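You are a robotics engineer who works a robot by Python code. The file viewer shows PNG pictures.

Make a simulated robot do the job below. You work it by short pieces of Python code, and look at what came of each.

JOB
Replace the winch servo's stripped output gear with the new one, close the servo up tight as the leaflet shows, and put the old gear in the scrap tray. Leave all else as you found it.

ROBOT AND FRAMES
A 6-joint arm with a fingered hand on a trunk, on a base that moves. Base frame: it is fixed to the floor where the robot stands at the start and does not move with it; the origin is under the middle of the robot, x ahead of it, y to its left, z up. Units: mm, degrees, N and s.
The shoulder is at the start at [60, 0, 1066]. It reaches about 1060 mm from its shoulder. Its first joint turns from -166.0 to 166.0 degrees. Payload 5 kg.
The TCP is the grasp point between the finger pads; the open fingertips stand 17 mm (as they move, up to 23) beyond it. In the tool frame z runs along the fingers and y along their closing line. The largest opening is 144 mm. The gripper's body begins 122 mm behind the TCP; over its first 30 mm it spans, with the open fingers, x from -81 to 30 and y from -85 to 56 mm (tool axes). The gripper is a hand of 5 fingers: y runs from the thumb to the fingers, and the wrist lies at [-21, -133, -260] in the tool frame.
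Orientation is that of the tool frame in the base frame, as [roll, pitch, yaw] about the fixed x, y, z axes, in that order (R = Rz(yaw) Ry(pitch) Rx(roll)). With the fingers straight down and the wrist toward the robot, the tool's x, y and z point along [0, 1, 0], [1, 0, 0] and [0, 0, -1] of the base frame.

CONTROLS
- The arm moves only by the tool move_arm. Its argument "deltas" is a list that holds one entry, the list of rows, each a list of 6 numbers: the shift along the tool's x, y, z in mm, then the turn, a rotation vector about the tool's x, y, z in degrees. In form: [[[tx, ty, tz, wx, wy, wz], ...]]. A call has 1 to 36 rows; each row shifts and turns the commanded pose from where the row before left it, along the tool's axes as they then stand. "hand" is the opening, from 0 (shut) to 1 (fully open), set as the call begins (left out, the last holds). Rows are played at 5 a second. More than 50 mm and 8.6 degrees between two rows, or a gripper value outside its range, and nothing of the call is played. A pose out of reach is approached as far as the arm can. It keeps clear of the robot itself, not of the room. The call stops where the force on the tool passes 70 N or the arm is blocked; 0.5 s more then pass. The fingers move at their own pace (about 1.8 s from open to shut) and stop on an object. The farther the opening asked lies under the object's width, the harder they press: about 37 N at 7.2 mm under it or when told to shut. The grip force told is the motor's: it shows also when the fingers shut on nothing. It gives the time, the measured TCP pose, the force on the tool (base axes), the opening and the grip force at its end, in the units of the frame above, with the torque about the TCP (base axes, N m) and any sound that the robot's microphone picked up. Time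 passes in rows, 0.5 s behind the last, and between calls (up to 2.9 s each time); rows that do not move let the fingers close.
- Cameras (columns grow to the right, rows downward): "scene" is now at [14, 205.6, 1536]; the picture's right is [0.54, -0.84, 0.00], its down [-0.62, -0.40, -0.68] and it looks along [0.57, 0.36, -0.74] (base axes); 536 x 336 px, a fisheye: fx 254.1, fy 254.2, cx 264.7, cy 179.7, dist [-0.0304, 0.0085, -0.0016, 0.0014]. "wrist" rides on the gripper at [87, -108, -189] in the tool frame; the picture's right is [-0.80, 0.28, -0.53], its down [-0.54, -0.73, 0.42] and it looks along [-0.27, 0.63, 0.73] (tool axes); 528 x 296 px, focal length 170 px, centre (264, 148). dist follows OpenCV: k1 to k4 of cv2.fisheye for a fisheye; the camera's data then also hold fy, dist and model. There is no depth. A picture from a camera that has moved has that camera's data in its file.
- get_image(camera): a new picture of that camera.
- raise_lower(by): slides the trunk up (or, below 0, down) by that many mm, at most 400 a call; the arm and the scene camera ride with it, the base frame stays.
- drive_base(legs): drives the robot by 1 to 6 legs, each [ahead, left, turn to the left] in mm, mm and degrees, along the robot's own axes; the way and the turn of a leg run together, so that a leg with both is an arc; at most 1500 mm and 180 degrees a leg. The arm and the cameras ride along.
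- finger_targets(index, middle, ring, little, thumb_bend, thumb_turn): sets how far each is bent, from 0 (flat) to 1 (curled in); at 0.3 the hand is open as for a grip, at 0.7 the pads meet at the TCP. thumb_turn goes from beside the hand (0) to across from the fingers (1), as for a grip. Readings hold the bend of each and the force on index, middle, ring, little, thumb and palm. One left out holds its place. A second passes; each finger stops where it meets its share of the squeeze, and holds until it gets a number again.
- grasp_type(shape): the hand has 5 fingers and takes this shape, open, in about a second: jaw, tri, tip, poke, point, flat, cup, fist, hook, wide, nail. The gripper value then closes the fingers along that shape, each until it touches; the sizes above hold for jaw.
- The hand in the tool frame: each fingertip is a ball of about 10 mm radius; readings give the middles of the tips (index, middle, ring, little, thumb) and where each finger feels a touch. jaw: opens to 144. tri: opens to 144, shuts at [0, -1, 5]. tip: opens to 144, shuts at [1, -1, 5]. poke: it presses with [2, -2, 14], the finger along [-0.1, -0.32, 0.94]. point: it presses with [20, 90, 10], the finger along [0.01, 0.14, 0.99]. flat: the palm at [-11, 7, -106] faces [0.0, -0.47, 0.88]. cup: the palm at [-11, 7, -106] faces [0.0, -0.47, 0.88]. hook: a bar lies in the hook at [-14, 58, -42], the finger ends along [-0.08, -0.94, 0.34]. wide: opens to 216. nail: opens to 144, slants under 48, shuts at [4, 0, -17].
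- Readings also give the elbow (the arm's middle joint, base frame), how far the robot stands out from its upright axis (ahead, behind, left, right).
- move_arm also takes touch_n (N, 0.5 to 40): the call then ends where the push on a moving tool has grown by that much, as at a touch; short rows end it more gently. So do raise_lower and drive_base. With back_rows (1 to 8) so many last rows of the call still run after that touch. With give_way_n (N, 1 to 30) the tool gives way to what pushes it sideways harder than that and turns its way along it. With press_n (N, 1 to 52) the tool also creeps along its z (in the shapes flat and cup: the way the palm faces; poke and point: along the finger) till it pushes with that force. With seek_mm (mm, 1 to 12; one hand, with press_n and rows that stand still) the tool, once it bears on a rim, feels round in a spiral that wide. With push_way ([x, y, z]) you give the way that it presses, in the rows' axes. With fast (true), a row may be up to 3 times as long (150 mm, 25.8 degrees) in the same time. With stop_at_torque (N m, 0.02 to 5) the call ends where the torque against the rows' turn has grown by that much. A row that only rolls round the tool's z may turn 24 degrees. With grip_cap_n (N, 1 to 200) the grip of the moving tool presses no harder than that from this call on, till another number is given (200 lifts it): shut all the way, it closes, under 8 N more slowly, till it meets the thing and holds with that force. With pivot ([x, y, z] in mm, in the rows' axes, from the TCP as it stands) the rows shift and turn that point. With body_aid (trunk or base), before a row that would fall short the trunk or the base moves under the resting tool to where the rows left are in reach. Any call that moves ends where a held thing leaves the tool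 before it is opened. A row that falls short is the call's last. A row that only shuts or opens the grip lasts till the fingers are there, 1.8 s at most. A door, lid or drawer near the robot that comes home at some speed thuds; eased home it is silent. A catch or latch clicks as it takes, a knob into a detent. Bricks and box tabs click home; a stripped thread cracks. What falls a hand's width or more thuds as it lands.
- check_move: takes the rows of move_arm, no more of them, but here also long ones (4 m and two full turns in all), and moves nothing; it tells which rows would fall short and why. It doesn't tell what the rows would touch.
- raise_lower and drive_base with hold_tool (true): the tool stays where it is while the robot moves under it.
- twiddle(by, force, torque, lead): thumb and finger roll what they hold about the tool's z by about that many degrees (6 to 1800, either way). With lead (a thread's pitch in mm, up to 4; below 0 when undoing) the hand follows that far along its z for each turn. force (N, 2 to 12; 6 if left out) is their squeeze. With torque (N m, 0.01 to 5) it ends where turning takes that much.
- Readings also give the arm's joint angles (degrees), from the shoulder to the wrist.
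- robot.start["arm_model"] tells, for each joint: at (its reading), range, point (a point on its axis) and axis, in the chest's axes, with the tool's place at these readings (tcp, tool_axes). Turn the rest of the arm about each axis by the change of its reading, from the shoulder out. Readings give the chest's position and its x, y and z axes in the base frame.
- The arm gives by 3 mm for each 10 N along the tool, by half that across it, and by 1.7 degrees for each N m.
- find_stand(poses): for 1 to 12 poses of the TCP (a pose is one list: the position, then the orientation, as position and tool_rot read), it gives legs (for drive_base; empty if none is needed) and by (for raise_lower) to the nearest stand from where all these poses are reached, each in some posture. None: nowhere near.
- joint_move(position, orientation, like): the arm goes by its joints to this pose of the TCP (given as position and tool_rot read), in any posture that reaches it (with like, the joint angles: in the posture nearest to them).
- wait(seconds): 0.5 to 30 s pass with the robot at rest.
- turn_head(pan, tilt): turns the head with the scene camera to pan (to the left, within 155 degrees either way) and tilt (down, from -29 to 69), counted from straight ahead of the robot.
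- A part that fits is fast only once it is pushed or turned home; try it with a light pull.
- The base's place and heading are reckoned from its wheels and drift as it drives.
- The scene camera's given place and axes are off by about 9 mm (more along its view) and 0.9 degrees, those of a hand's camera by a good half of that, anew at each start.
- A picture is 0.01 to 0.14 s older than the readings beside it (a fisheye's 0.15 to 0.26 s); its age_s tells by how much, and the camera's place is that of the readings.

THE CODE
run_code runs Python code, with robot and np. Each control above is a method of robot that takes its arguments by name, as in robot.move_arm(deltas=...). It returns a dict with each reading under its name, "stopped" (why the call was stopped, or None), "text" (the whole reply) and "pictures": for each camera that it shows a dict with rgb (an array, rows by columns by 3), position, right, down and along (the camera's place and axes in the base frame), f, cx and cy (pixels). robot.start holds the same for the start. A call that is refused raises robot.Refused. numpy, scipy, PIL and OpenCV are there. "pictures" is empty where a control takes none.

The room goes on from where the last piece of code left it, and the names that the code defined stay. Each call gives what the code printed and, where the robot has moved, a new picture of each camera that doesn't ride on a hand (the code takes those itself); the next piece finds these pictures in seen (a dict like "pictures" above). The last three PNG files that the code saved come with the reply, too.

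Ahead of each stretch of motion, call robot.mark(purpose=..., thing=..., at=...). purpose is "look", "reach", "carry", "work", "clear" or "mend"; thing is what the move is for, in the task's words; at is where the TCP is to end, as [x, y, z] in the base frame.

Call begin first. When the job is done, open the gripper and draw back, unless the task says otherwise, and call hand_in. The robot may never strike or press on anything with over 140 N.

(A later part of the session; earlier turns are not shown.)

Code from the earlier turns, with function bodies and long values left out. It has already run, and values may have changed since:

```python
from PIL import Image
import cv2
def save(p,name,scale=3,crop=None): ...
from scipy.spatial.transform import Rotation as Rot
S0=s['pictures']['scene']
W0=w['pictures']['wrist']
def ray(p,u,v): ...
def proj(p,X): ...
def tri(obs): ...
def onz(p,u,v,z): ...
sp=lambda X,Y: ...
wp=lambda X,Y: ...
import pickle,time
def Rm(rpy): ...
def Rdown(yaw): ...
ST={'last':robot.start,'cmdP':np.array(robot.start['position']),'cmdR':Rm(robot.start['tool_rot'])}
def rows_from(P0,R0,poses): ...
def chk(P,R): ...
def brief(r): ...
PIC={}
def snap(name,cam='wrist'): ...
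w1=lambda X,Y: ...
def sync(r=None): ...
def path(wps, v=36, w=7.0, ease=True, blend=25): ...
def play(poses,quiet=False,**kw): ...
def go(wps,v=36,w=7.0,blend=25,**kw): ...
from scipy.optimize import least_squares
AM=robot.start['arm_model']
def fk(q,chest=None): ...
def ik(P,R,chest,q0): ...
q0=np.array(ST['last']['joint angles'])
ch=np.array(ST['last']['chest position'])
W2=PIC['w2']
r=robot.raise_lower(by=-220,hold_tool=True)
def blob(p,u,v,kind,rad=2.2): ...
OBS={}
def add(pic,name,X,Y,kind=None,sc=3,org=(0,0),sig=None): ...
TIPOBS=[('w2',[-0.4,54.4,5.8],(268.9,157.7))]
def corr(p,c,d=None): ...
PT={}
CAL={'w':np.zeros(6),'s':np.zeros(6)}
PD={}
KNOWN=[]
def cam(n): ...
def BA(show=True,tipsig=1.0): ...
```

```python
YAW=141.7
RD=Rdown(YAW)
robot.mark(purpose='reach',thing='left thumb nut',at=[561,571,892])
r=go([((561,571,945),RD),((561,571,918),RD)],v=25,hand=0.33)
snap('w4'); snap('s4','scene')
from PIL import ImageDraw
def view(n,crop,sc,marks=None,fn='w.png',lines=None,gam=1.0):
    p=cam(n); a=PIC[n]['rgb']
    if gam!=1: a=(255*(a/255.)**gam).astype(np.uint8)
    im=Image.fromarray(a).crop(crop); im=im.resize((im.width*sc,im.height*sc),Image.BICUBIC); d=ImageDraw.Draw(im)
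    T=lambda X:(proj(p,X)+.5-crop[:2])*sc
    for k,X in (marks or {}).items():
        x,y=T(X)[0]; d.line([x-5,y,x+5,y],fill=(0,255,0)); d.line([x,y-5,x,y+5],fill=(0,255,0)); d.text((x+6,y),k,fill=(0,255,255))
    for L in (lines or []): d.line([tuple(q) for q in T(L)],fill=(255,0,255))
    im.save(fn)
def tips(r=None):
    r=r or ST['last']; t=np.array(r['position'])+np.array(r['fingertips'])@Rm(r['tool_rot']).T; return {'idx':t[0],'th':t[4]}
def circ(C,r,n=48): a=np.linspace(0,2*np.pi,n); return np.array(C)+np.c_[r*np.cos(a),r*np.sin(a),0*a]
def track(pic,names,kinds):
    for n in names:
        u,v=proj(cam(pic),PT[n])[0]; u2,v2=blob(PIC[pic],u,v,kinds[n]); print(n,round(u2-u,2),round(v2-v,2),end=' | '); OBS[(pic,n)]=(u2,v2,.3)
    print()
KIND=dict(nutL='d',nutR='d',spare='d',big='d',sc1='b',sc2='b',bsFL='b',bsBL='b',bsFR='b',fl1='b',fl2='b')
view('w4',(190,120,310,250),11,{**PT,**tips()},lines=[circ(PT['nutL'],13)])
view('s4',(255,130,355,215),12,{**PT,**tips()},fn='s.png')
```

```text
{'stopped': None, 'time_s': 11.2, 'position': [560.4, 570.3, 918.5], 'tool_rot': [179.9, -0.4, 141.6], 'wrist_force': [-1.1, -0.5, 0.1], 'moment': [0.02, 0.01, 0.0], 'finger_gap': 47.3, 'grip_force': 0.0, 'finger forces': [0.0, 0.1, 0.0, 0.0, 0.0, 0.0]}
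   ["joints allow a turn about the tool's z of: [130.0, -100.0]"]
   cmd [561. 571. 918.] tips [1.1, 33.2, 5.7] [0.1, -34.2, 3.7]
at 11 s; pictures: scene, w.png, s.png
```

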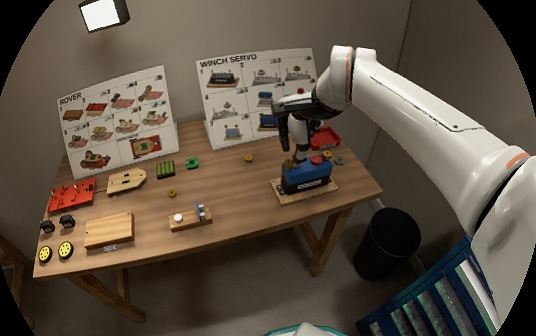

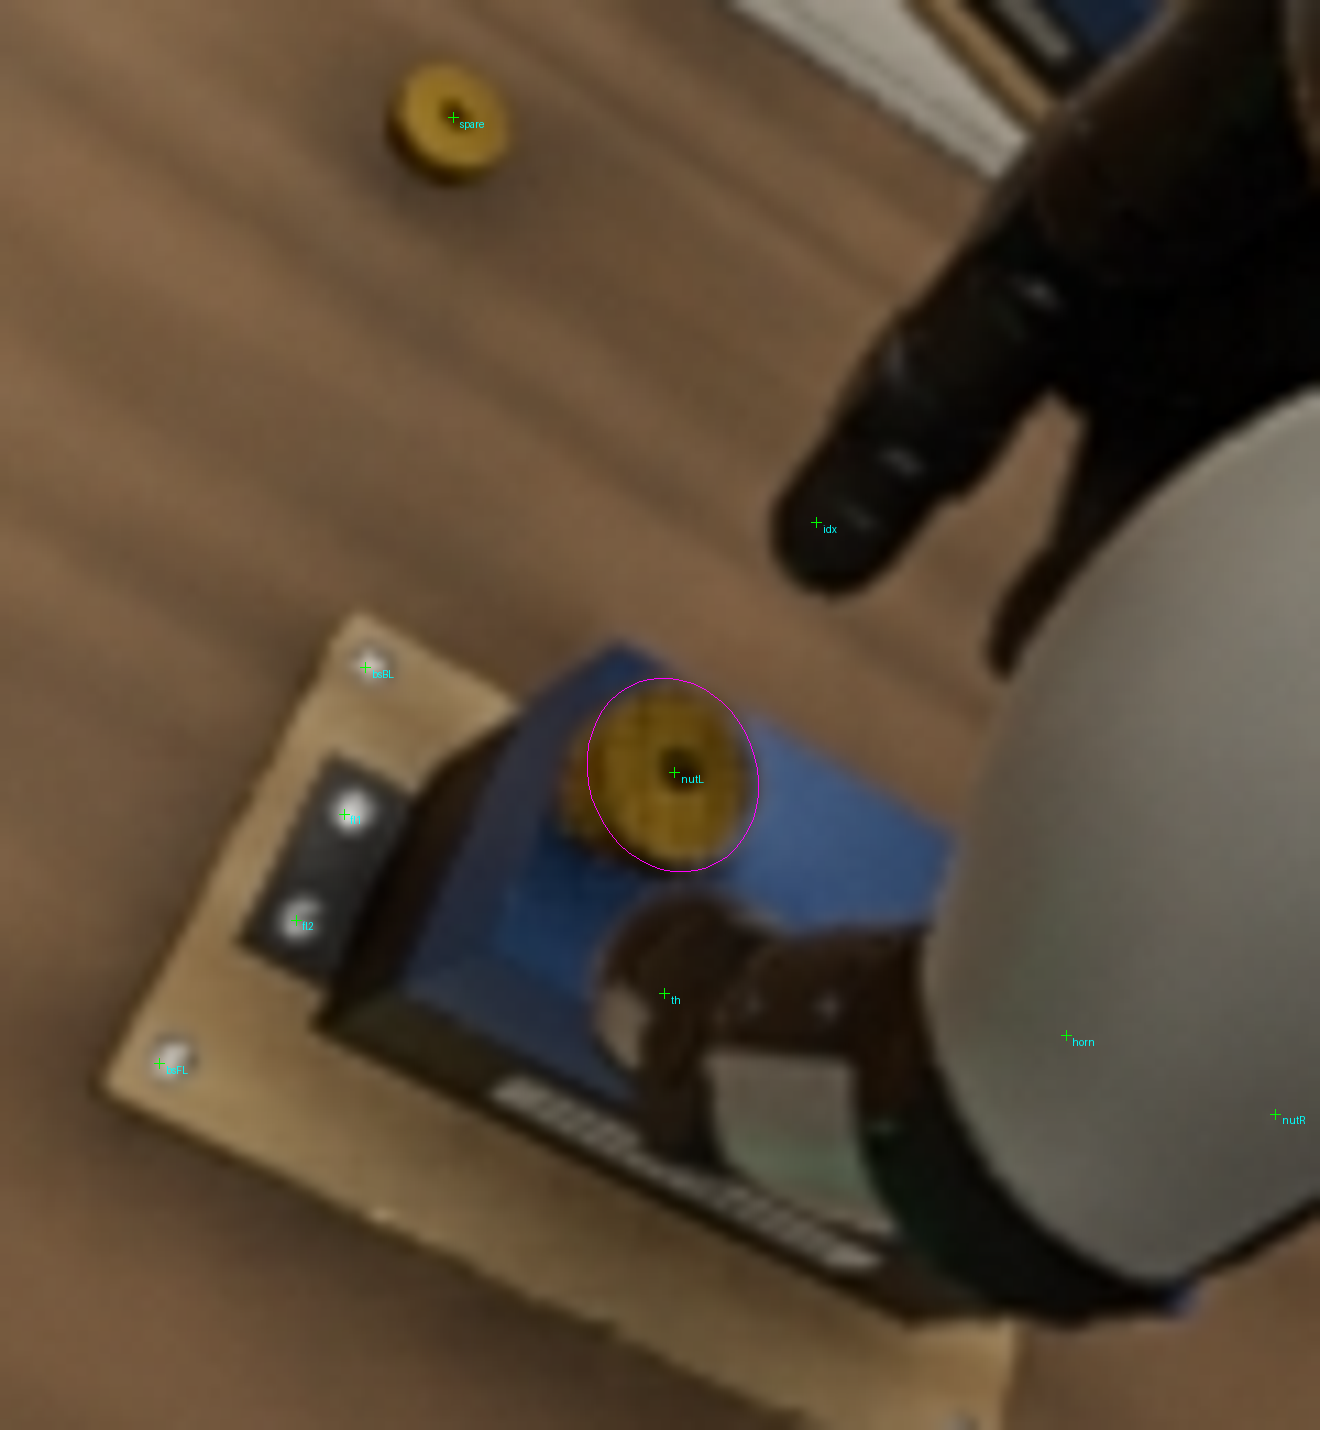

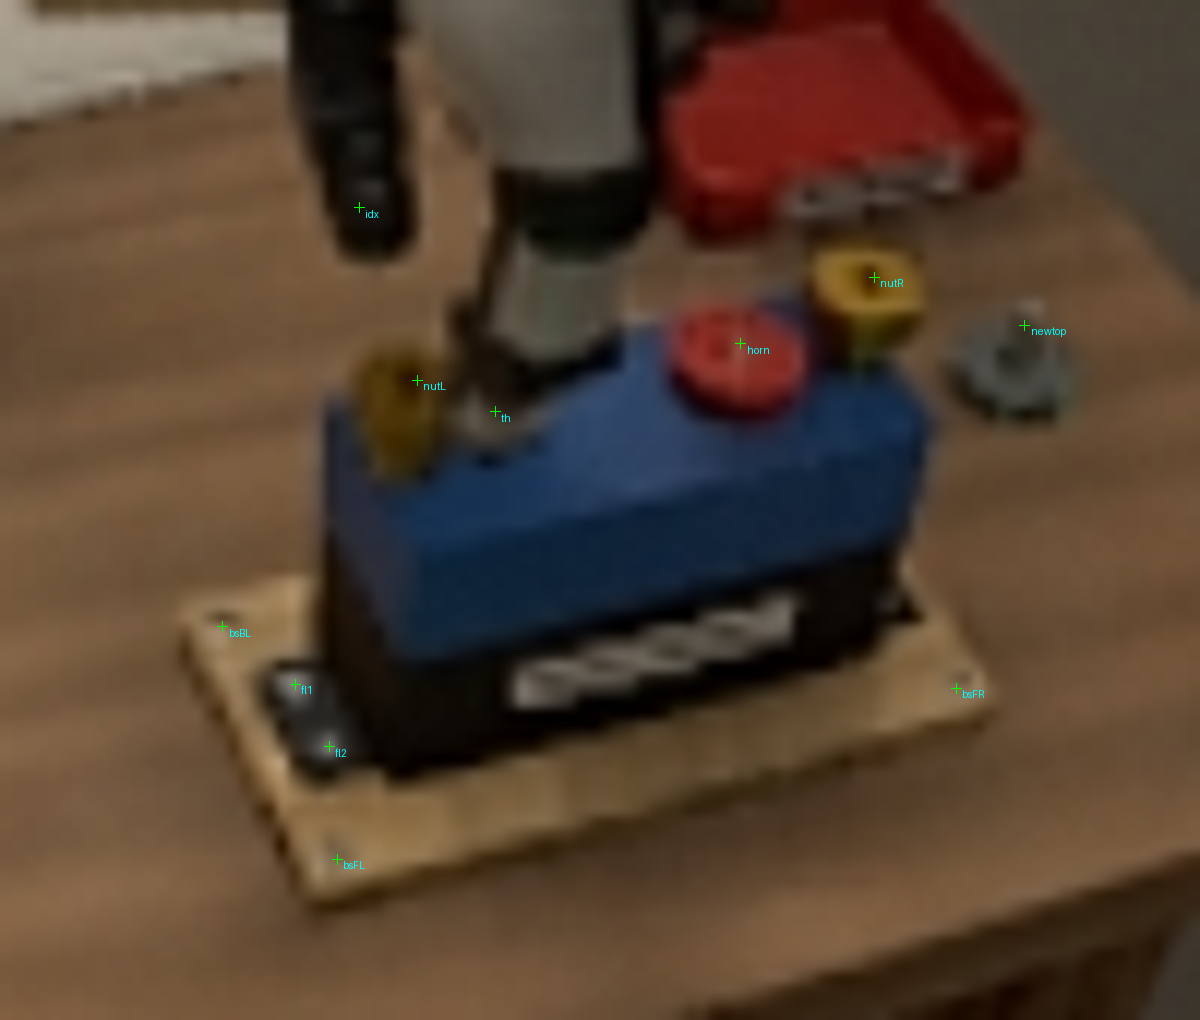

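```python
track('w4',['nutL','spare','big','sc1','sc2','bsFL','bsBL','fl1','fl2'],KIND)
del OBS[('s0','nutR')]
add('s4','nutR',868,278,'d',12,(255,130)); add('s4','horn',737,348,None,12,(255,130)); add('s4','nutL',402,378,None,12,(255,130));add('s4','newtop',1030,312,None,12,(255,130))
track('s4',['spare','big','fl1','fl2','sc2'],KIND)
TIPOBS+= [('w4',[1.1,33.2,5.7],(190+833/11-.5,120+533/11-.5)),('s4',[1.1,33.2,5.7],(255+372/12-.5,130+220/12-.5))]
BA(tipsig=100); BA()
```

```text
nutL 0.71 0.06 | spare 0.16 -0.19 | big 0.48 -0.46 | sc1 0.8 -0.32 | sc2 0.65 -0.2 | bsFL 0.95 -0.36 | bsBL 0.41 -0.19 | fl1 0.6 -0.07 | fl2 -0.02 0.12 | 
spare -0.34 0.16 | big -0.32 0.21 | fl1 -0.09 0.09 | fl2 -0.07 -0.04 | sc2 -0.41 0.15 | 
cost 25.4 n 241 w [ 2.21 -1.08  0.3  -0.13  0.02  0.09] [2.19 2.03 2.73 0.2  0.2  0.24] s [ 6.3   1.78  9.44  0.75  0.46 -0.29] drift [3.27 1.86 0.01]
big [370.4 830.3 789.1] [1.2 1.3 4. ]
bsBL [565.5 616.5 782.7] [1.4 1.1 4.3]
bsFL [518.2 557.7 785.1] [1.3 1.3 4.3]
bsFR [642.4 459.  785.4] [2.6 2.  4.8]
chip [495.7 871.4 786.8] [1.8 2.2 4.7]
disc [314.6 741.  805.8] [1.3 1.3 4.1]
fl1 [553.3 589.6 790.3] [1.3 1.2 4.2]
fl2 [541.3 573.9 790.1] [1.3 1.2 4.1]
horn [621.8 523.1 877. ] [3.8 2.  5. ]
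leafBL [582.3 858.2 781.8] [2.5 2.5 5. ]
newtop [761.8 488.6 800.3] [10.7  3.  10.6]
nutL [561.  571.1 888.2] [1.4 1.3 3.9]
nutR [644.7 503.3 889.4] [3.1 1.9 4.3]
sc1 [383.1 702.7 795.4] [1.  1.  3.9]
sc2 [291.7 743.  794.7] [1.4 1.3 3.9]
spare [606.1 730.9 790.4] [1.5 1.3 4.2]
  res s4 nutL [1.  0.2]
tip w2 [ 2.1 -1.3]
tip w4 [ 0.5 -1.7]
tip s4 [-1.2 -2.2]
cost 27.9 n 241 w [ 4.09 -3.32 -1.68 -0.12  0.    0.04] [1.39 1.32 2.05 0.2  0.2  0.23] s [ 5.65 -1.83  8.62  0.73  0.46 -0.36] drift [3.79 2.31 0.02]
big [370.8 830.1 793.6] [1.2 1.2 2.4]
bsBL [565.4 617.2 787.5] [1.3 0.9 2.8]
bsFL [518.3 558.5 789.9] [1.3 1.  2.8]
bsFR [642.2 460.2 790.1] [2.6 1.6 3.7]
chip [495.6 871.1 791.4] [1.8 2.2 3.4]
disc [315.3 740.9 810.4] [1.2 1.3 2.6]
fl1 [553.2 590.4 795.1] [1.3 0.9 2.6]
fl2 [541.3 574.7 794.9] [1.3 0.9 2.6]
horn [621.8 524.2 881.4] [3.8 1.6 4. ]
leafBL [581.9 858.1 786.4] [2.5 2.5 3.8]
newtop [761.7 490.  804.7] [10.6  2.7 10.1]
nutL [560.9 571.9 892.7] [1.4 0.9 2.3]
nutR [644.6 504.6 893.7] [3.1 1.5 3.1]
sc1 [383.6 702.8 800. ] [1.  1.  2.3]
sc2 [292.5 742.9 799.3] [1.3 1.3 2.3]
spare [605.7 731.2 795.1] [1.5 1.2 2.8]
  res s4 nutL [1.1 0.2]
tip w2 [0.9 0.1]
tip w4 [-0.8 -0.3]
tip s4 [-1.  -0.8]
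at 11 s; pictures: none, as the robot has not moved
```

```python
r=go([((561.3,572,891.5),RD)],v=14,touch_n=5)
snap('w5')
view('w5',(215,140,305,230),12,{**PT,**tips()},lines=[circ(PT['nutL'],12)],fn='a.png',gam=.7)
if not r['stopped']:
    robot.mark(purpose='work',thing='left thumb nut',at=[561,572,893])
    r=robot.twiddle(by=-360,lead=-1.0,force=8); print(r['text']); ST['last']=r
    snap('w6')
    view('w6',(215,140,305,230),12,{**PT,**tips()},lines=[circ(PT['nutL'],12)],fn='b.png',gam=.7)
```

```text
{'stopped': None, 'time_s': 12.7, 'position': [560.5, 570.7, 890.4], 'tool_rot': [179.9, -0.3, 141.7], 'wrist_force': [0.2, -0.5, 0.0], 'moment': [-0.02, 0.01, 0.01], 'finger_gap': 48.2, 'grip_force': 0.0, 'finger forces': [0.1, 0.0, 0.0, 0.0, 0.0, 0.1]}
   ["joints allow a turn about the tool's z of: [140.0, -100.0]"]
   cmd [561.3 572.  891.5] tips [0.0, 33.4, 5.6] [-0.2, -35.5, 4.1]
time_s: 53.7
position: [560.5, 571.1, 893.7]
tool_rot: [-180.0, 0.4, 141.5]
wrist_force: [0.7, -0.3, 0.5]
mean force: [0.2, -0.06, -0.34]
moment: [0.0, -0.05, -0.01]
finger_gap: 28.1
grip_force: 0.1
shape: tip
bend: [0.61, 0.93, 0.95, 0.96, 0.62, 1.0]
finger forces: [0.1, 0.0, 0.1, 0.0, 0.1, 0.1]
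fingertips: [[0.4, 25.0, 6.3], [-12.0, -6.3, -68.1], [-35.3, -10.0, -78.4], [-52.0, -10.8, -87.8], [-0.1, -25.8, 3.9]]
joint angles: [-41.7, -4.6, 0.0, 106.9, -4.2, 48.2, -26.9]
elbow: [190.0, 181.1, 1202.6]
trunk travel left (down, up): [-256.0, 334.0]
robot x, y, heading: [116.2, 174.9, -0.1]
stands out: [530.0, 319.0, 458.0, 319.0]
chest position: [119.7, 174.9, 847.6]
chest axes: [[1.0, 0.0024, -0.0004], [-0.0024, 1.0, -0.0012], [0.0004, 0.0012, 1.0]]
head pan, tilt: [32.8, 47.5]
fingers rolled: -360.0
strokes: 3
at 54 s; pictures: scene, a.png, b.png
```

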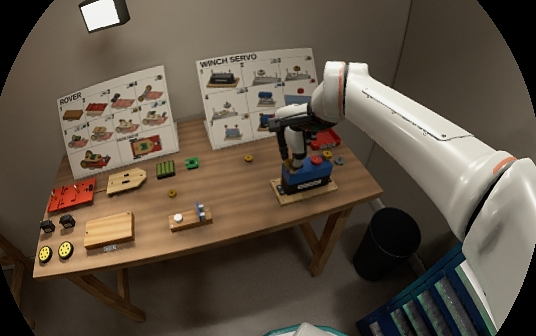

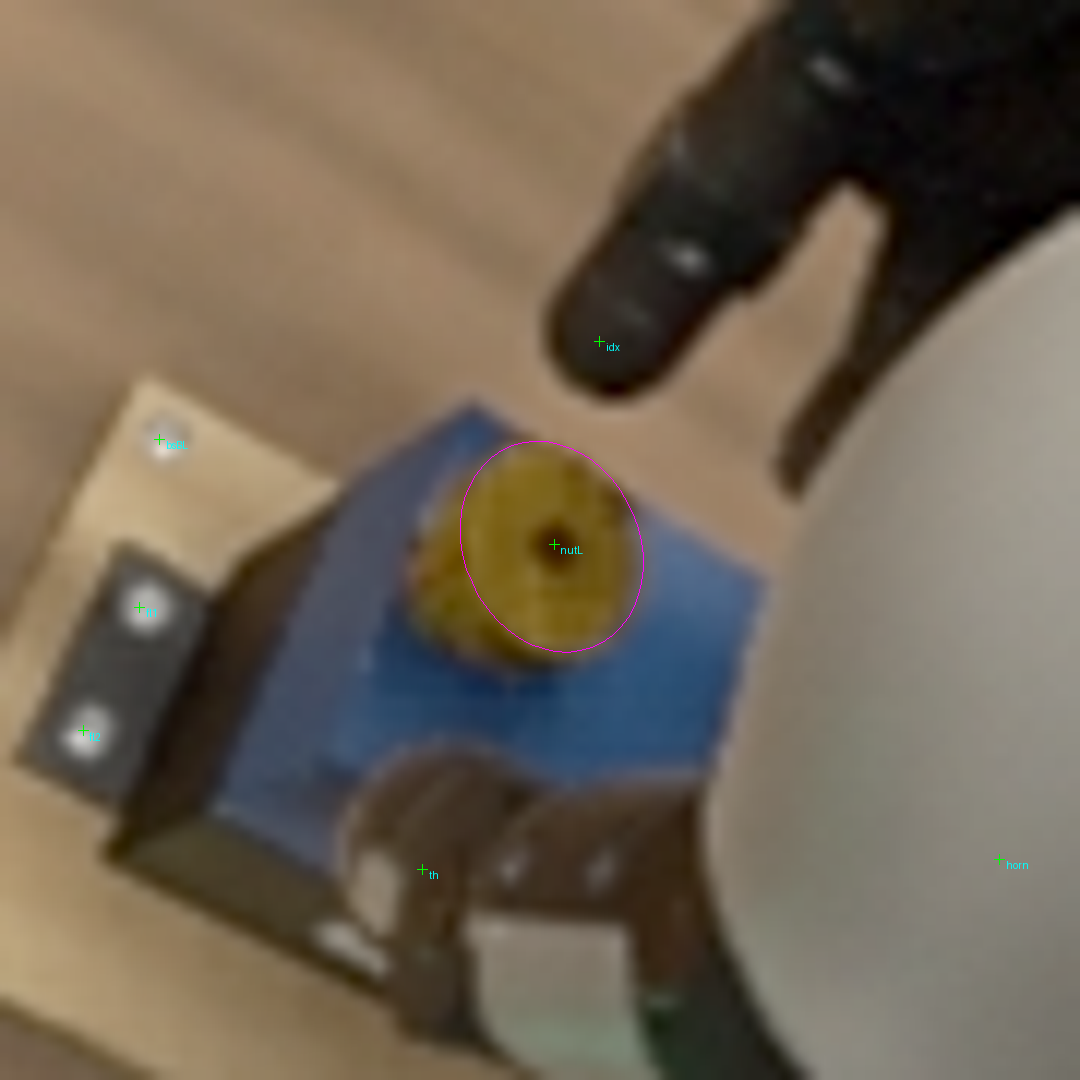

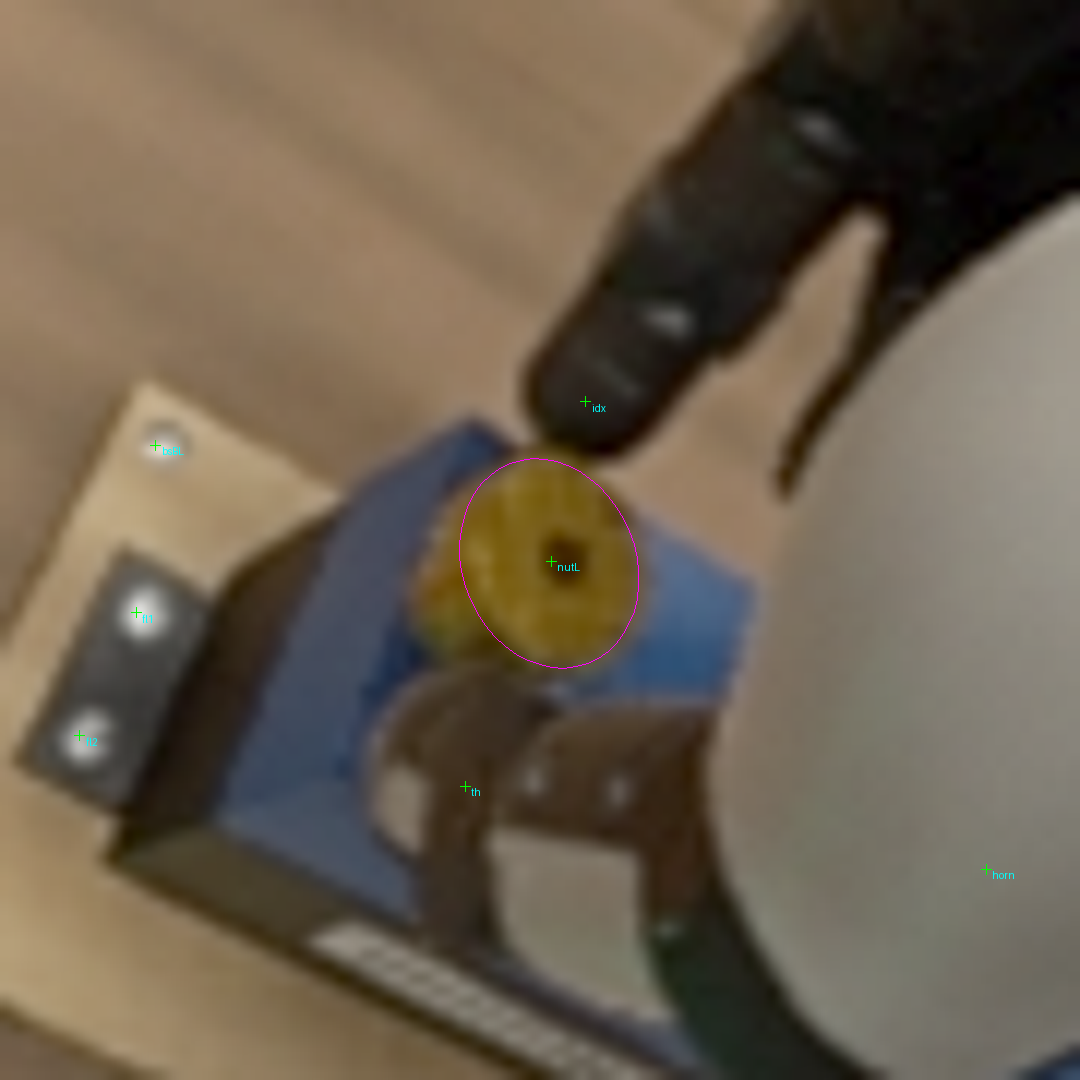

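```python
t0=time.time()
r=robot.twiddle(by=-1440,lead=-1.0,force=8); brief(r); print(r['fingertips'],time.time()-t0)
snap('w7')
view('w7',(215,140,305,230),12,{**PT,**tips()},lines=[circ(PT['nutL'],12)],fn='b.png',gam=.7)
```

```text
{'stopped': None, 'time_s': 132.2, 'position': [559.2, 571.6, 898.6], 'tool_rot': [-179.6, 1.4, -138.4], 'wrist_force': [0.4, 0.3, 0.7], 'moment': [-0.01, 0.01, -0.02], 'finger_gap': 31.5, 'grip_force': 0.0, 'finger forces': [0.0, 0.0, 0.0, 0.1, 0.0, 0.0]}
   ['mean force: [-0.28, 0.07, -0.17]', 'fingers rolled: -800.0', 'strokes: 5']
[[1.2, 25.9, 5.1], [-11.9, -5.1, -67.6], [-35.4, -11.1, -79.3], [-51.9, -12.6, -88.7], [-0.1, -25.8, 3.9]] 67.17228031158447
at 132 s; pictures: scene, b.png
```

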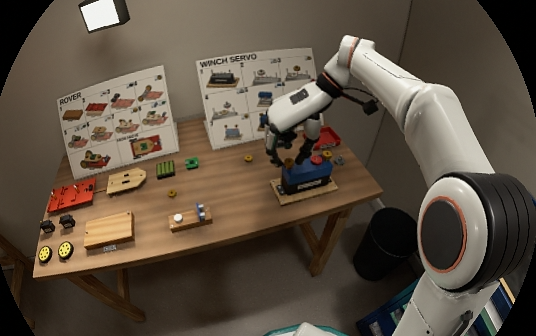

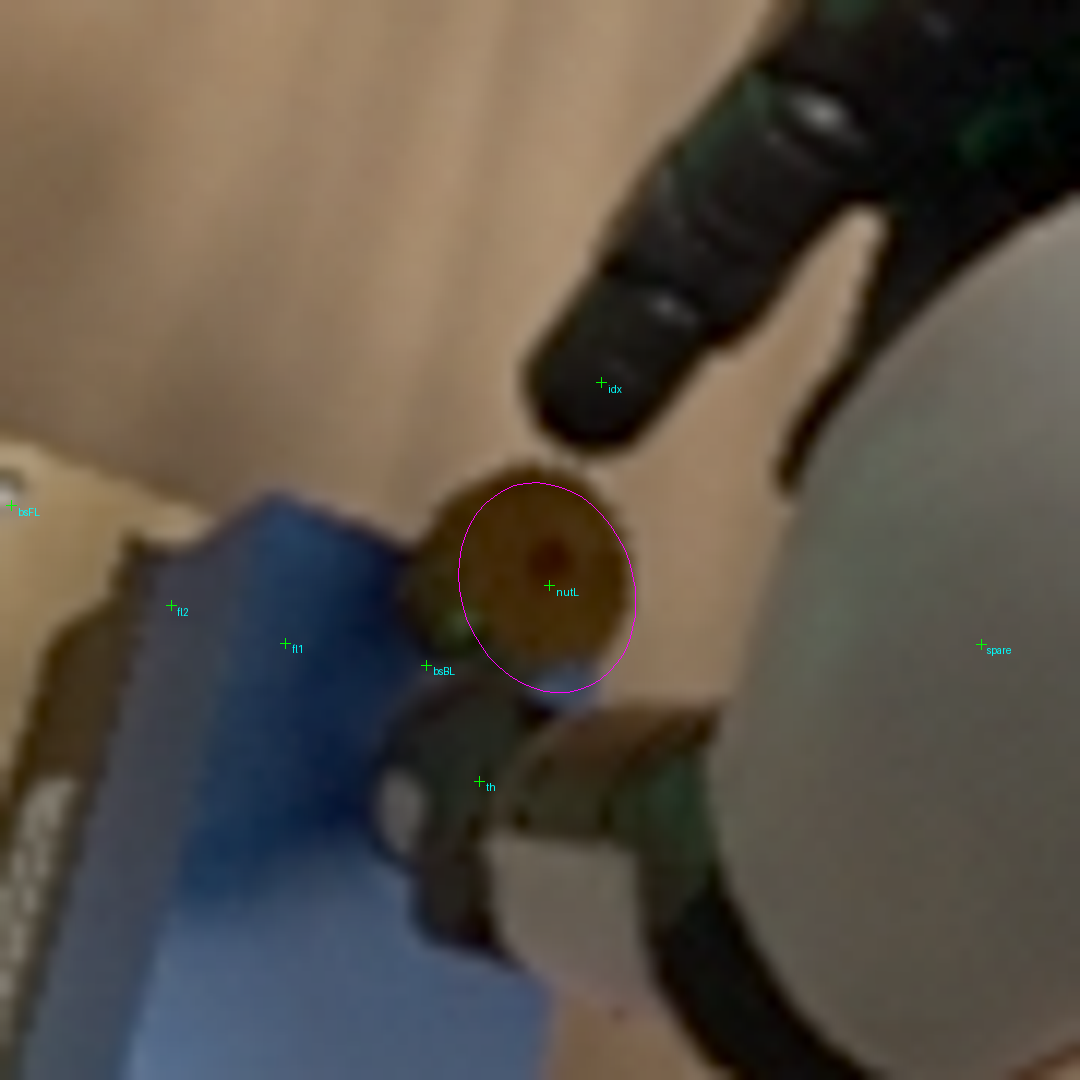

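```python
print(r['text'])
track('w5',['nutL','spare','big','sc1','sc2','bsFL','bsBL','fl1','fl2'],KIND)
track('w6',['spare','big','sc1','sc2','bsFL','bsBL','fl1','fl2'],KIND)
view('w7',(0,0,528,296),3,{**PT,**tips()},fn='b.png',gam=.7)
snap('s7','scene')
view('s7',(255,100,365,215),10,{**PT,**tips()},fn='s.png',gam=.8)
```

```text
time_s: 132.2
position: [559.2, 571.6, 898.6]
tool_rot: [-179.6, 1.4, -138.4]
wrist_force: [0.4, 0.3, 0.7]
mean force: [-0.28, 0.07, -0.17]
moment: [-0.01, 0.01, -0.02]
finger_gap: 31.5
grip_force: 0.0
shape: tip
bend: [0.61, 0.93, 0.95, 0.96, 0.62, 1.0]
finger forces: [0.0, 0.0, 0.0, 0.1, 0.0, 0.0]
fingertips: [[1.2, 25.9, 5.1], [-11.9, -5.1, -67.6], [-35.4, -11.1, -79.3], [-51.9, -12.6, -88.7], [-0.1, -25.8, 3.9]]
joint angles: [-32.7, 19.7, 0.0, 76.7, 1.9, 108.0, -136.3]
elbow: [310.6, 258.6, 1170.3]
trunk travel left (down, up): [-256.0, 334.0]
robot x, y, heading: [116.2, 174.9, -0.1]
stands out: [598.0, 319.0, 479.0, 319.0]
chest position: [120.0, 175.1, 847.6]
chest axes: [[1.0, 0.0024, -0.0008], [-0.0024, 1.0, -0.0014], [0.0008, 0.0014, 1.0]]
head pan, tilt: [32.8, 47.5]
fingers rolled: -800.0
strokes: 5
nutL 0.21 0.15 | spare 0.19 0.2 | big 0.01 -0.23 | sc1 0.1 0.12 | sc2 0.53 -3.56 | bsFL 0.31 0.87 | bsBL 0.32 0.75 | fl1 0.51 0.16 | fl2 -0.0 0.69 | 
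spare 0.4 -0.14 | big 0.03 -0.58 | sc1 0.15 -0.3 | sc2 -2.17 -3.2 | bsFL 0.51 0.76 | bsBL 0.51 0.36 | fl1 0.41 0.12 | fl2 0.2 0.5 |
at 132 s; pictures: b.png, s.png
```

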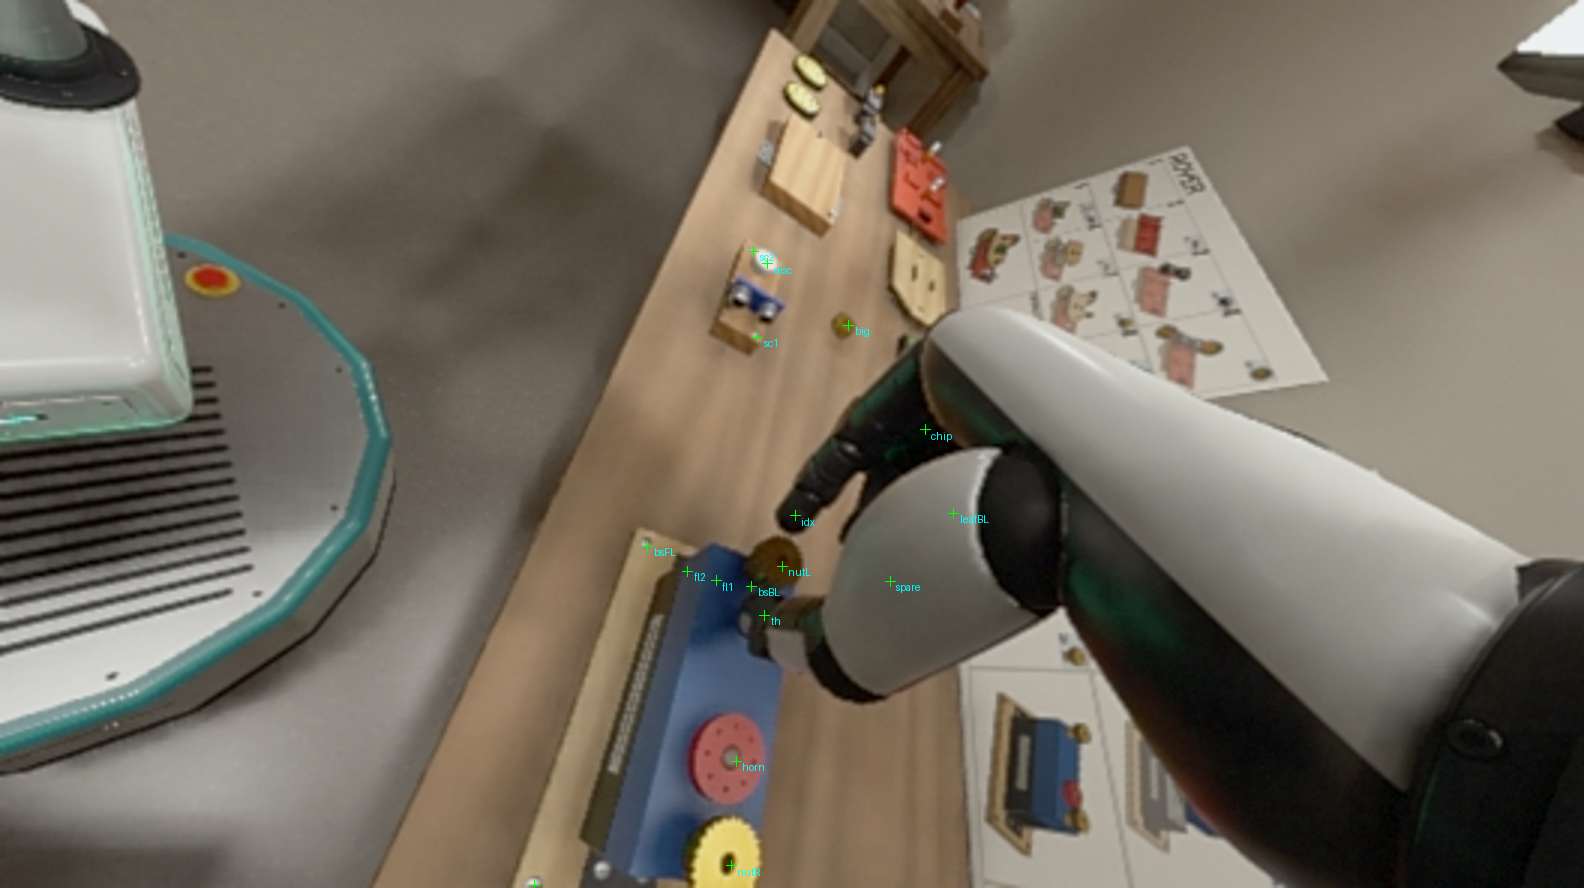

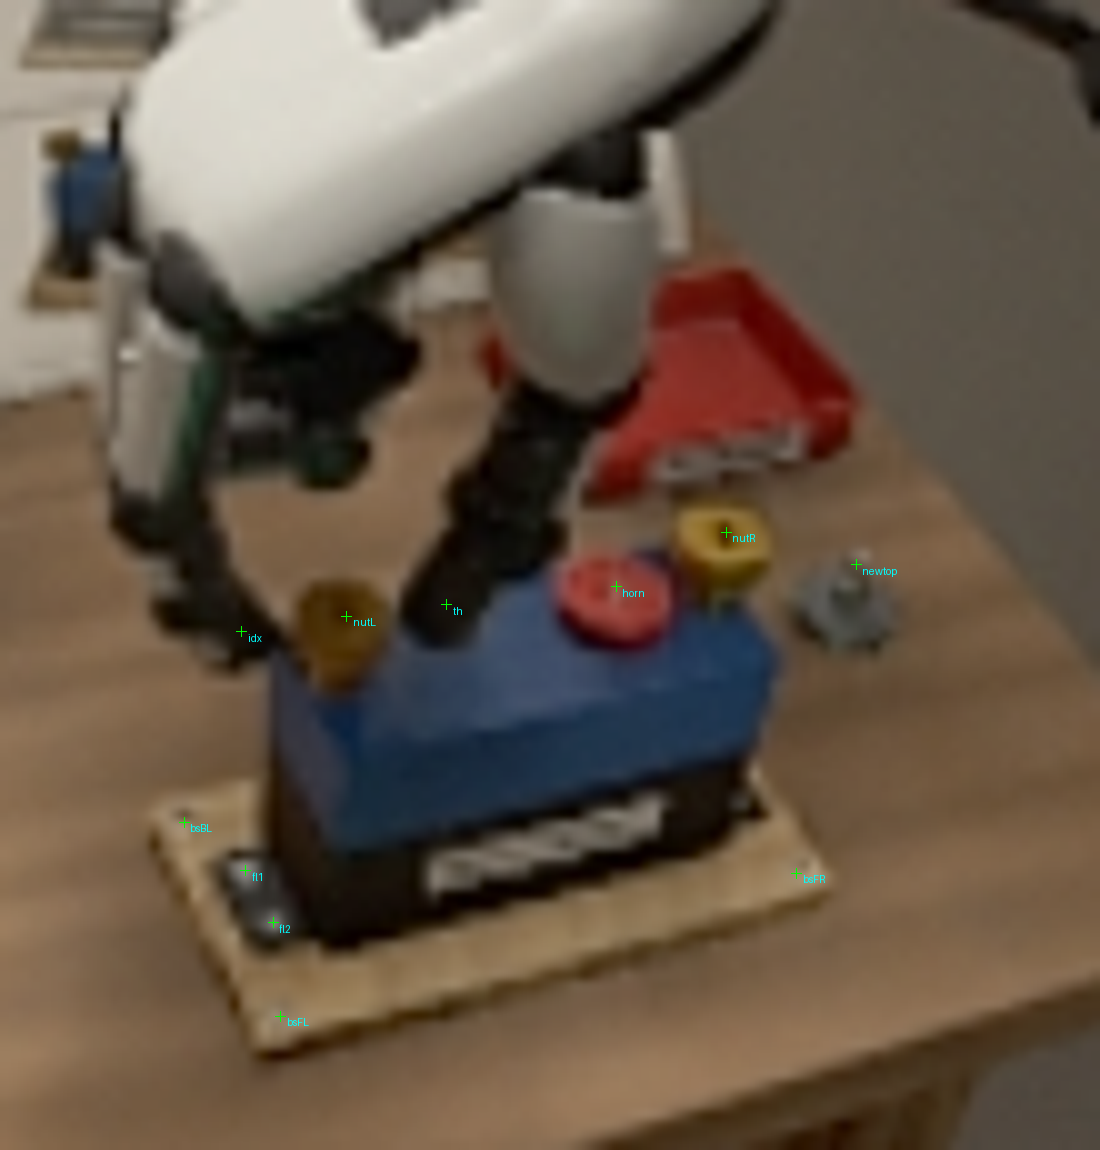

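```python
del OBS[('w5','sc2')],OBS[('w6','sc2')]
for n,X,Y,k in [('bsFL',646,542,'b'),('bsFR',534,884,None),('sc1',756,336,'b'),('disc',764,260,None),('nutR',729,862,'d'),('horn',731,757,None),('big',843,324,None)]: add('w7',n,X,Y,k)
TIPOBS+=[('w5',[0.3,33.4,5.6],(215+612/12-.5,140+337/12-.5)),('w7',[0.6,25.5,5.6],(215+592/12-.5,140+385/12-.5))]
BA(tipsig=100); BA(tipsig=1.5)
def axis_z(pic,uv,xy):
    o,d=ray(cam(pic),*uv); t=np.dot(np.array(xy[:2])-o[:2],d[:2])/np.dot(d[:2],d[:2]); X=o+t*d; return X.round(1),round(float(np.linalg.norm(X[:2]-xy[:2])),1)
for pic,X,Y in [('w5',556,546),('w6',565,560),('w7',550,558)]:
    uv=blob(PIC[pic],215+X/12-.5,140+Y/12-.5,'d'); print(pic,axis_z(pic,uv,PT['nutL']))
view('w7',(180,215,280,296),13,{**PT},fn='b.png',gam=.8,lines=[circ(PT['horn'],14),circ(PT['nutR'],12)])
```

```text
cost 40.3 n 307 w [ 0.85 -1.03 -0.27 -0.22  0.28  0.18] [1.91 1.61 2.53 0.16 0.14 0.2 ] s [ 5.64  1.83  9.32  0.75  0.57 -0.2 ] drift [ 2.61  2.55 -0.02]
big [371.1 829.6 789.8] [1.1 1.1 3.5]
bsBL [565.5 615.5 782.9] [1.  0.6 3.8]
bsFL [517.8 556.6 785.8] [0.5 0.5 3.6]
bsFR [641.8 458.3 786.6] [1.1 1.  3.8]
chip [496.3 870.2 787.2] [1.8 2.1 4.3]
disc [315.  740.6 806.5] [1.1 1.2 3.6]
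fl1 [553.1 588.9 790.9] [0.8 0.5 3.7]
fl2 [540.5 572.9 791.2] [0.8 0.5 3.7]
horn [620.9 521.8 877.8] [1.  0.9 3.7]
leafBL [582.7 856.7 782.4] [2.4 2.3 4.7]
newtop [761.1 487.3 801. ] [10.5  2.4 10.5]
nutL [560.1 570.4 889.1] [1.  0.6 3.6]
nutR [644.3 502.5 889.9] [1.  0.8 3.6]
sc1 [383.3 702.3 796. ] [0.8 0.8 3.4]
sc2 [292.2 743.  794.7] [1.1 1.1 3.5]
spare [606.1 729.7 791.3] [1.2 1.1 3.8]
  res s4 nutL [0.9 0.2]
  res w7 big [ 1.  -0.2]
tip w2 [ 2.2 -1.7]
tip w4 [ 0.6 -2.2]
tip s4 [-1.5 -2.3]
tip w5 [ 0.4 -1.4]
tip w7 [ 2.2 -1.6]
cost 43.0 n 307 w [ 2.98 -2.84 -2.91 -0.22  0.26  0.15] [1.12 1.15 1.71 0.16 0.14 0.2 ] s [ 5.44 -0.75  6.9   0.76  0.57 -0.23] drift [ 2.77  2.57 -0.02]
big [371.1 829.4 793.7] [1.1 1.1 2.1]
bsBL [565.5 615.6 786.9] [1.  0.6 2.5]
bsFL [517.8 556.7 789.9] [0.6 0.5 2.1]
bsFR [641.8 458.5 790.7] [1.1 1.  2.4]
chip [496.2 870.1 791.1] [1.8 2.  3.3]
disc [315.1 740.4 810.5] [1.1 1.2 2.2]
fl1 [553.2 589.  794.9] [0.8 0.5 2.3]
fl2 [540.6 573.  795.2] [0.8 0.5 2.3]
horn [620.7 521.9 881.9] [1.  0.9 2.3]
leafBL [582.6 856.7 786.4] [2.4 2.3 3.7]
newtop [761.1 487.6 805. ] [10.5  2.4 10.1]
nutL [560.2 570.6 893. ] [1.  0.6 2.1]
nutR [644.1 502.7 894. ] [1.  0.8 2.1]
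sc1 [383.4 702.2 800. ] [0.8 0.8 2. ]
sc2 [292.4 742.8 798.7] [1.1 1.1 2. ]
spare [606.  729.7 795.3] [1.2 1.  2.4]
  res s4 nutL [0.9 0.2]
  res w7 big [ 1.  -0.2]
tip w2 [ 0.9 -0.6]
tip w4 [-0.8 -1.1]
tip s4 [-1.5 -1. ]
tip w5 [-1.  -0.4]
tip w7 [ 0.6 -0.6]
w5 (array([560.1, 570.7, 893.1]), 0.1)
w6 (array([560.3, 570. , 894.9]), 0.6)
w7 (array([559.7, 570.6, 896. ]), 0.5)
at 132 s; pictures: b.png
```

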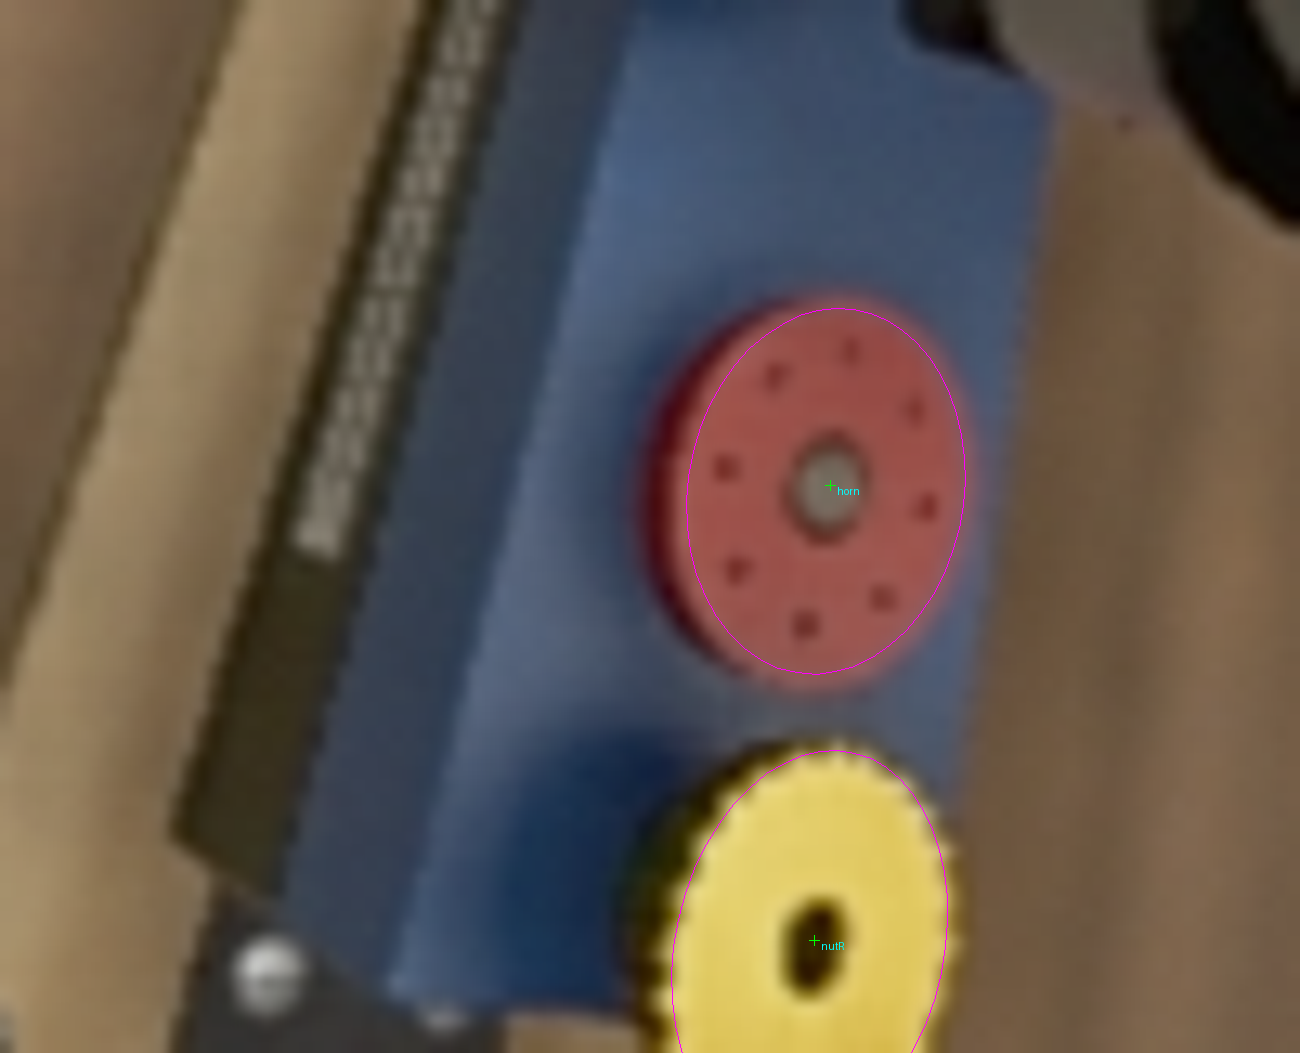

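```python
sync()
OFF=np.array([0.6,1.0,0])
r=go([(np.r_[PT['nutL'][:2],894.5]+OFF,RD)],w=8.4)
r=robot.twiddle(by=-640,lead=-1.0,force=8); brief(r); print(r['fingertips'])
snap('w8')
view('w8',(215,140,305,230),12,{**PT,**tips()},lines=[circ(PT['nutL'],12)],fn='b.png',gam=.7)
```

```text
{'stopped': None, 'time_s': 134.9, 'position': [559.7, 572.9, 894.6], 'tool_rot': [179.9, -0.4, 141.6], 'wrist_force': [-0.2, 0.0, 0.3], 'moment': [0.0, -0.01, -0.05], 'finger_gap': 31.5, 'grip_force': 0.1, 'finger forces': [0.1, 0.0, 0.1, 0.0, 0.0, 0.0]}
   ["joints allow a turn about the tool's z of: [140.0, -100.0]"]
   cmd [560.8 571.6 894.5] tips [1.2, 25.9, 5.1] [-0.1, -25.8, 3.9]
{'stopped': 'it has come off its thread and is still held', 'time_s': 175.8, 'position': [560.5, 570.9, 902.6], 'tool_rot': [-179.8, 0.8, -138.2], 'wrist_force': [-0.6, 0.4, -1.0], 'moment': [0.02, -0.01, -0.01], 'finger_gap': 23.3, 'grip_force': 7.8, 'finger forces': [6.5, 0.0, 0.0, 0.0, 6.5, 0.0]}
   ['touch: [[0.0, 12.3, 4.6], -, -, -, [1.3, -12.1, 3.9]]', 'fingers rolled: -440.0', 'strokes: 3']
[[0.9, 19.5, 5.0], [-11.4, -2.6, -83.5], [-35.6, -5.6, -93.0], [-51.4, -7.9, -99.9], [0.4, -21.3, 2.9]]
at 176 s; pictures: scene, b.png
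```

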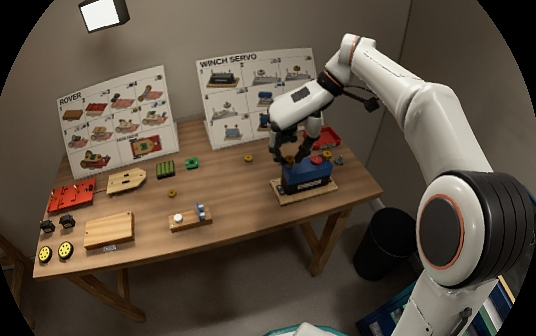

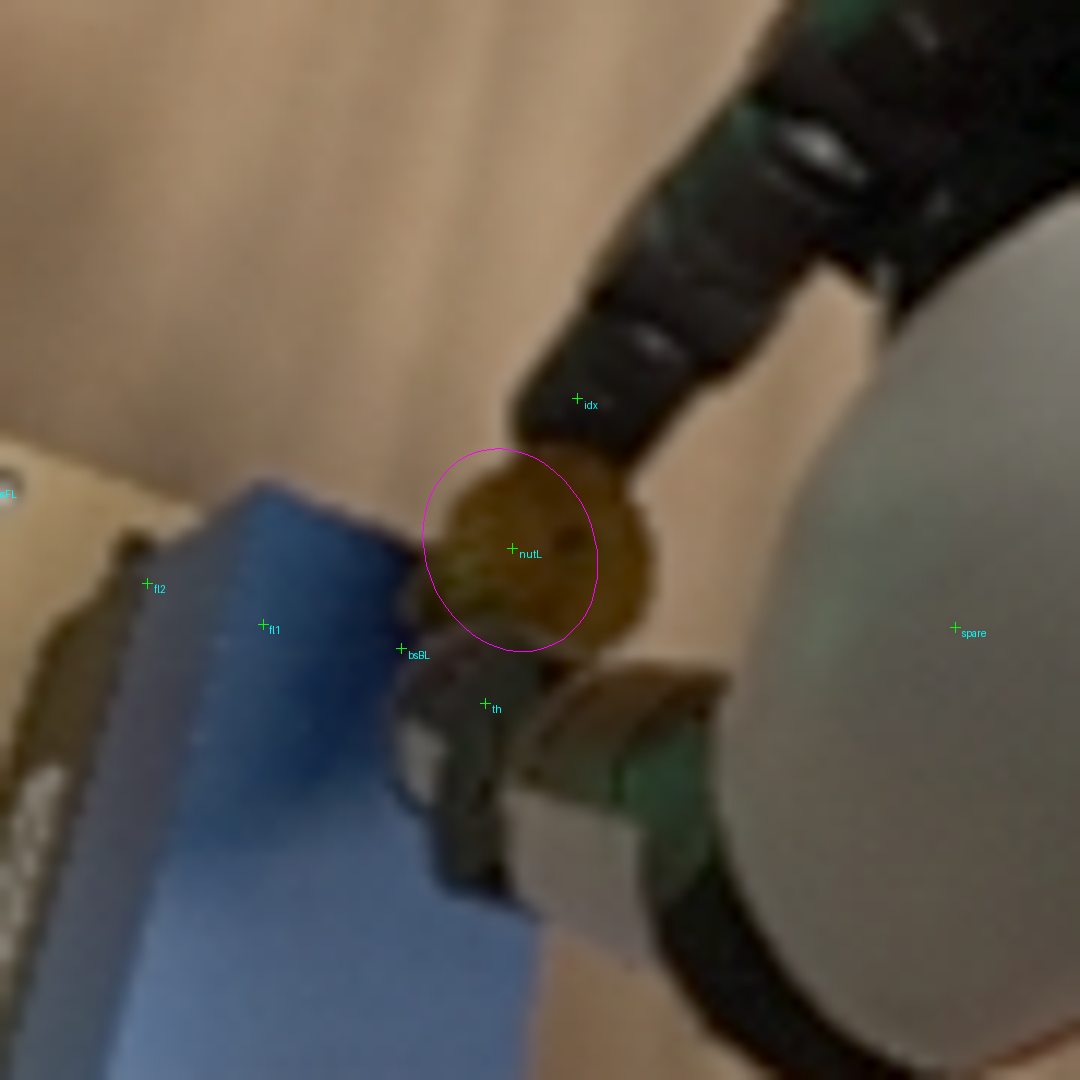

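```python
U=np.array([np.cos(np.radians(-39)),np.sin(np.radians(-39)),0]); V=np.array([-U[1],U[0],0]); Z=np.array([0,0,1.])
O=np.array([560.2,570.6,0])
def uv(u,v,z): return O+u*U+v*V+z*Z
def touv(P): d=np.array(P)-O; return np.array([d@U,d@V,d[2]]).round(1)
for n in PT: print(n,touv(PT[n]),end='; ')
print()
sync(); P=ST['cmdP'].copy(); R=ST['cmdR'].copy()
N1=uv(-115,75,0)
robot.mark(purpose='carry',thing='left thumb nut',at=(N1+Z*796).round().tolist())
r=go([(P+Z*22,R)],v=10)
snap('s9','scene'); snap('w9')
view('s9',(255,110,345,190),14,{**PT,**tips()},fn='s.png',gam=.7)
view('w9',(215,140,305,230),12,{**PT,**tips()},fn='b.png',gam=.6)
```

```text
big [-309.9   82.1  793.7]; bsBL [-24.1  38.3 786.9]; bsFL [-24.2 -37.5 789.9]; bsFR [133.9 -35.8 790.7]; chip [-238.2  192.5  791.1]; disc [-297.4  -22.3  810.5]; fl1 [-17.    9.8 794.9]; fl2 [-16.8 -10.5 795.2]; horn [7.760e+01 3.000e-01 8.819e+02]; leafBL [-162.7  236.4  786.4]; newtop [208.3  61.9 805. ]; nutL [ -0.  -0. 893.]; nutR [108.   0. 894.]; sc1 [-220.3   -9.   800. ]; sc2 [-316.5  -34.7  798.7]; spare [-64.5 152.5 795.3]; 
{'stopped': None, 'time_s': 176.9, 'position': [560.4, 571.4, 924.9], 'tool_rot': [-180.0, 1.0, -138.2], 'wrist_force': [0.0, -0.6, -0.3], 'moment': [-0.01, 0.01, -0.01], 'finger_gap': 19.4, 'grip_force': 36.7, 'finger forces': [32.8, 0.0, 0.0, 0.0, 32.8, 0.0]}
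   ['touch: [[0.5, 11.6, 5.0], -, -, -, [0.1, -11.9, 4.2]]', "joints allow a turn about the tool's z of: [210.0, -20.0]"]
   cmd [560.5 570.9 924.6] tips [1.3, 18.1, 5.3] [-1.5, -20.0, 2.7]
at 177 s; pictures: scene, s.png, b.png
```

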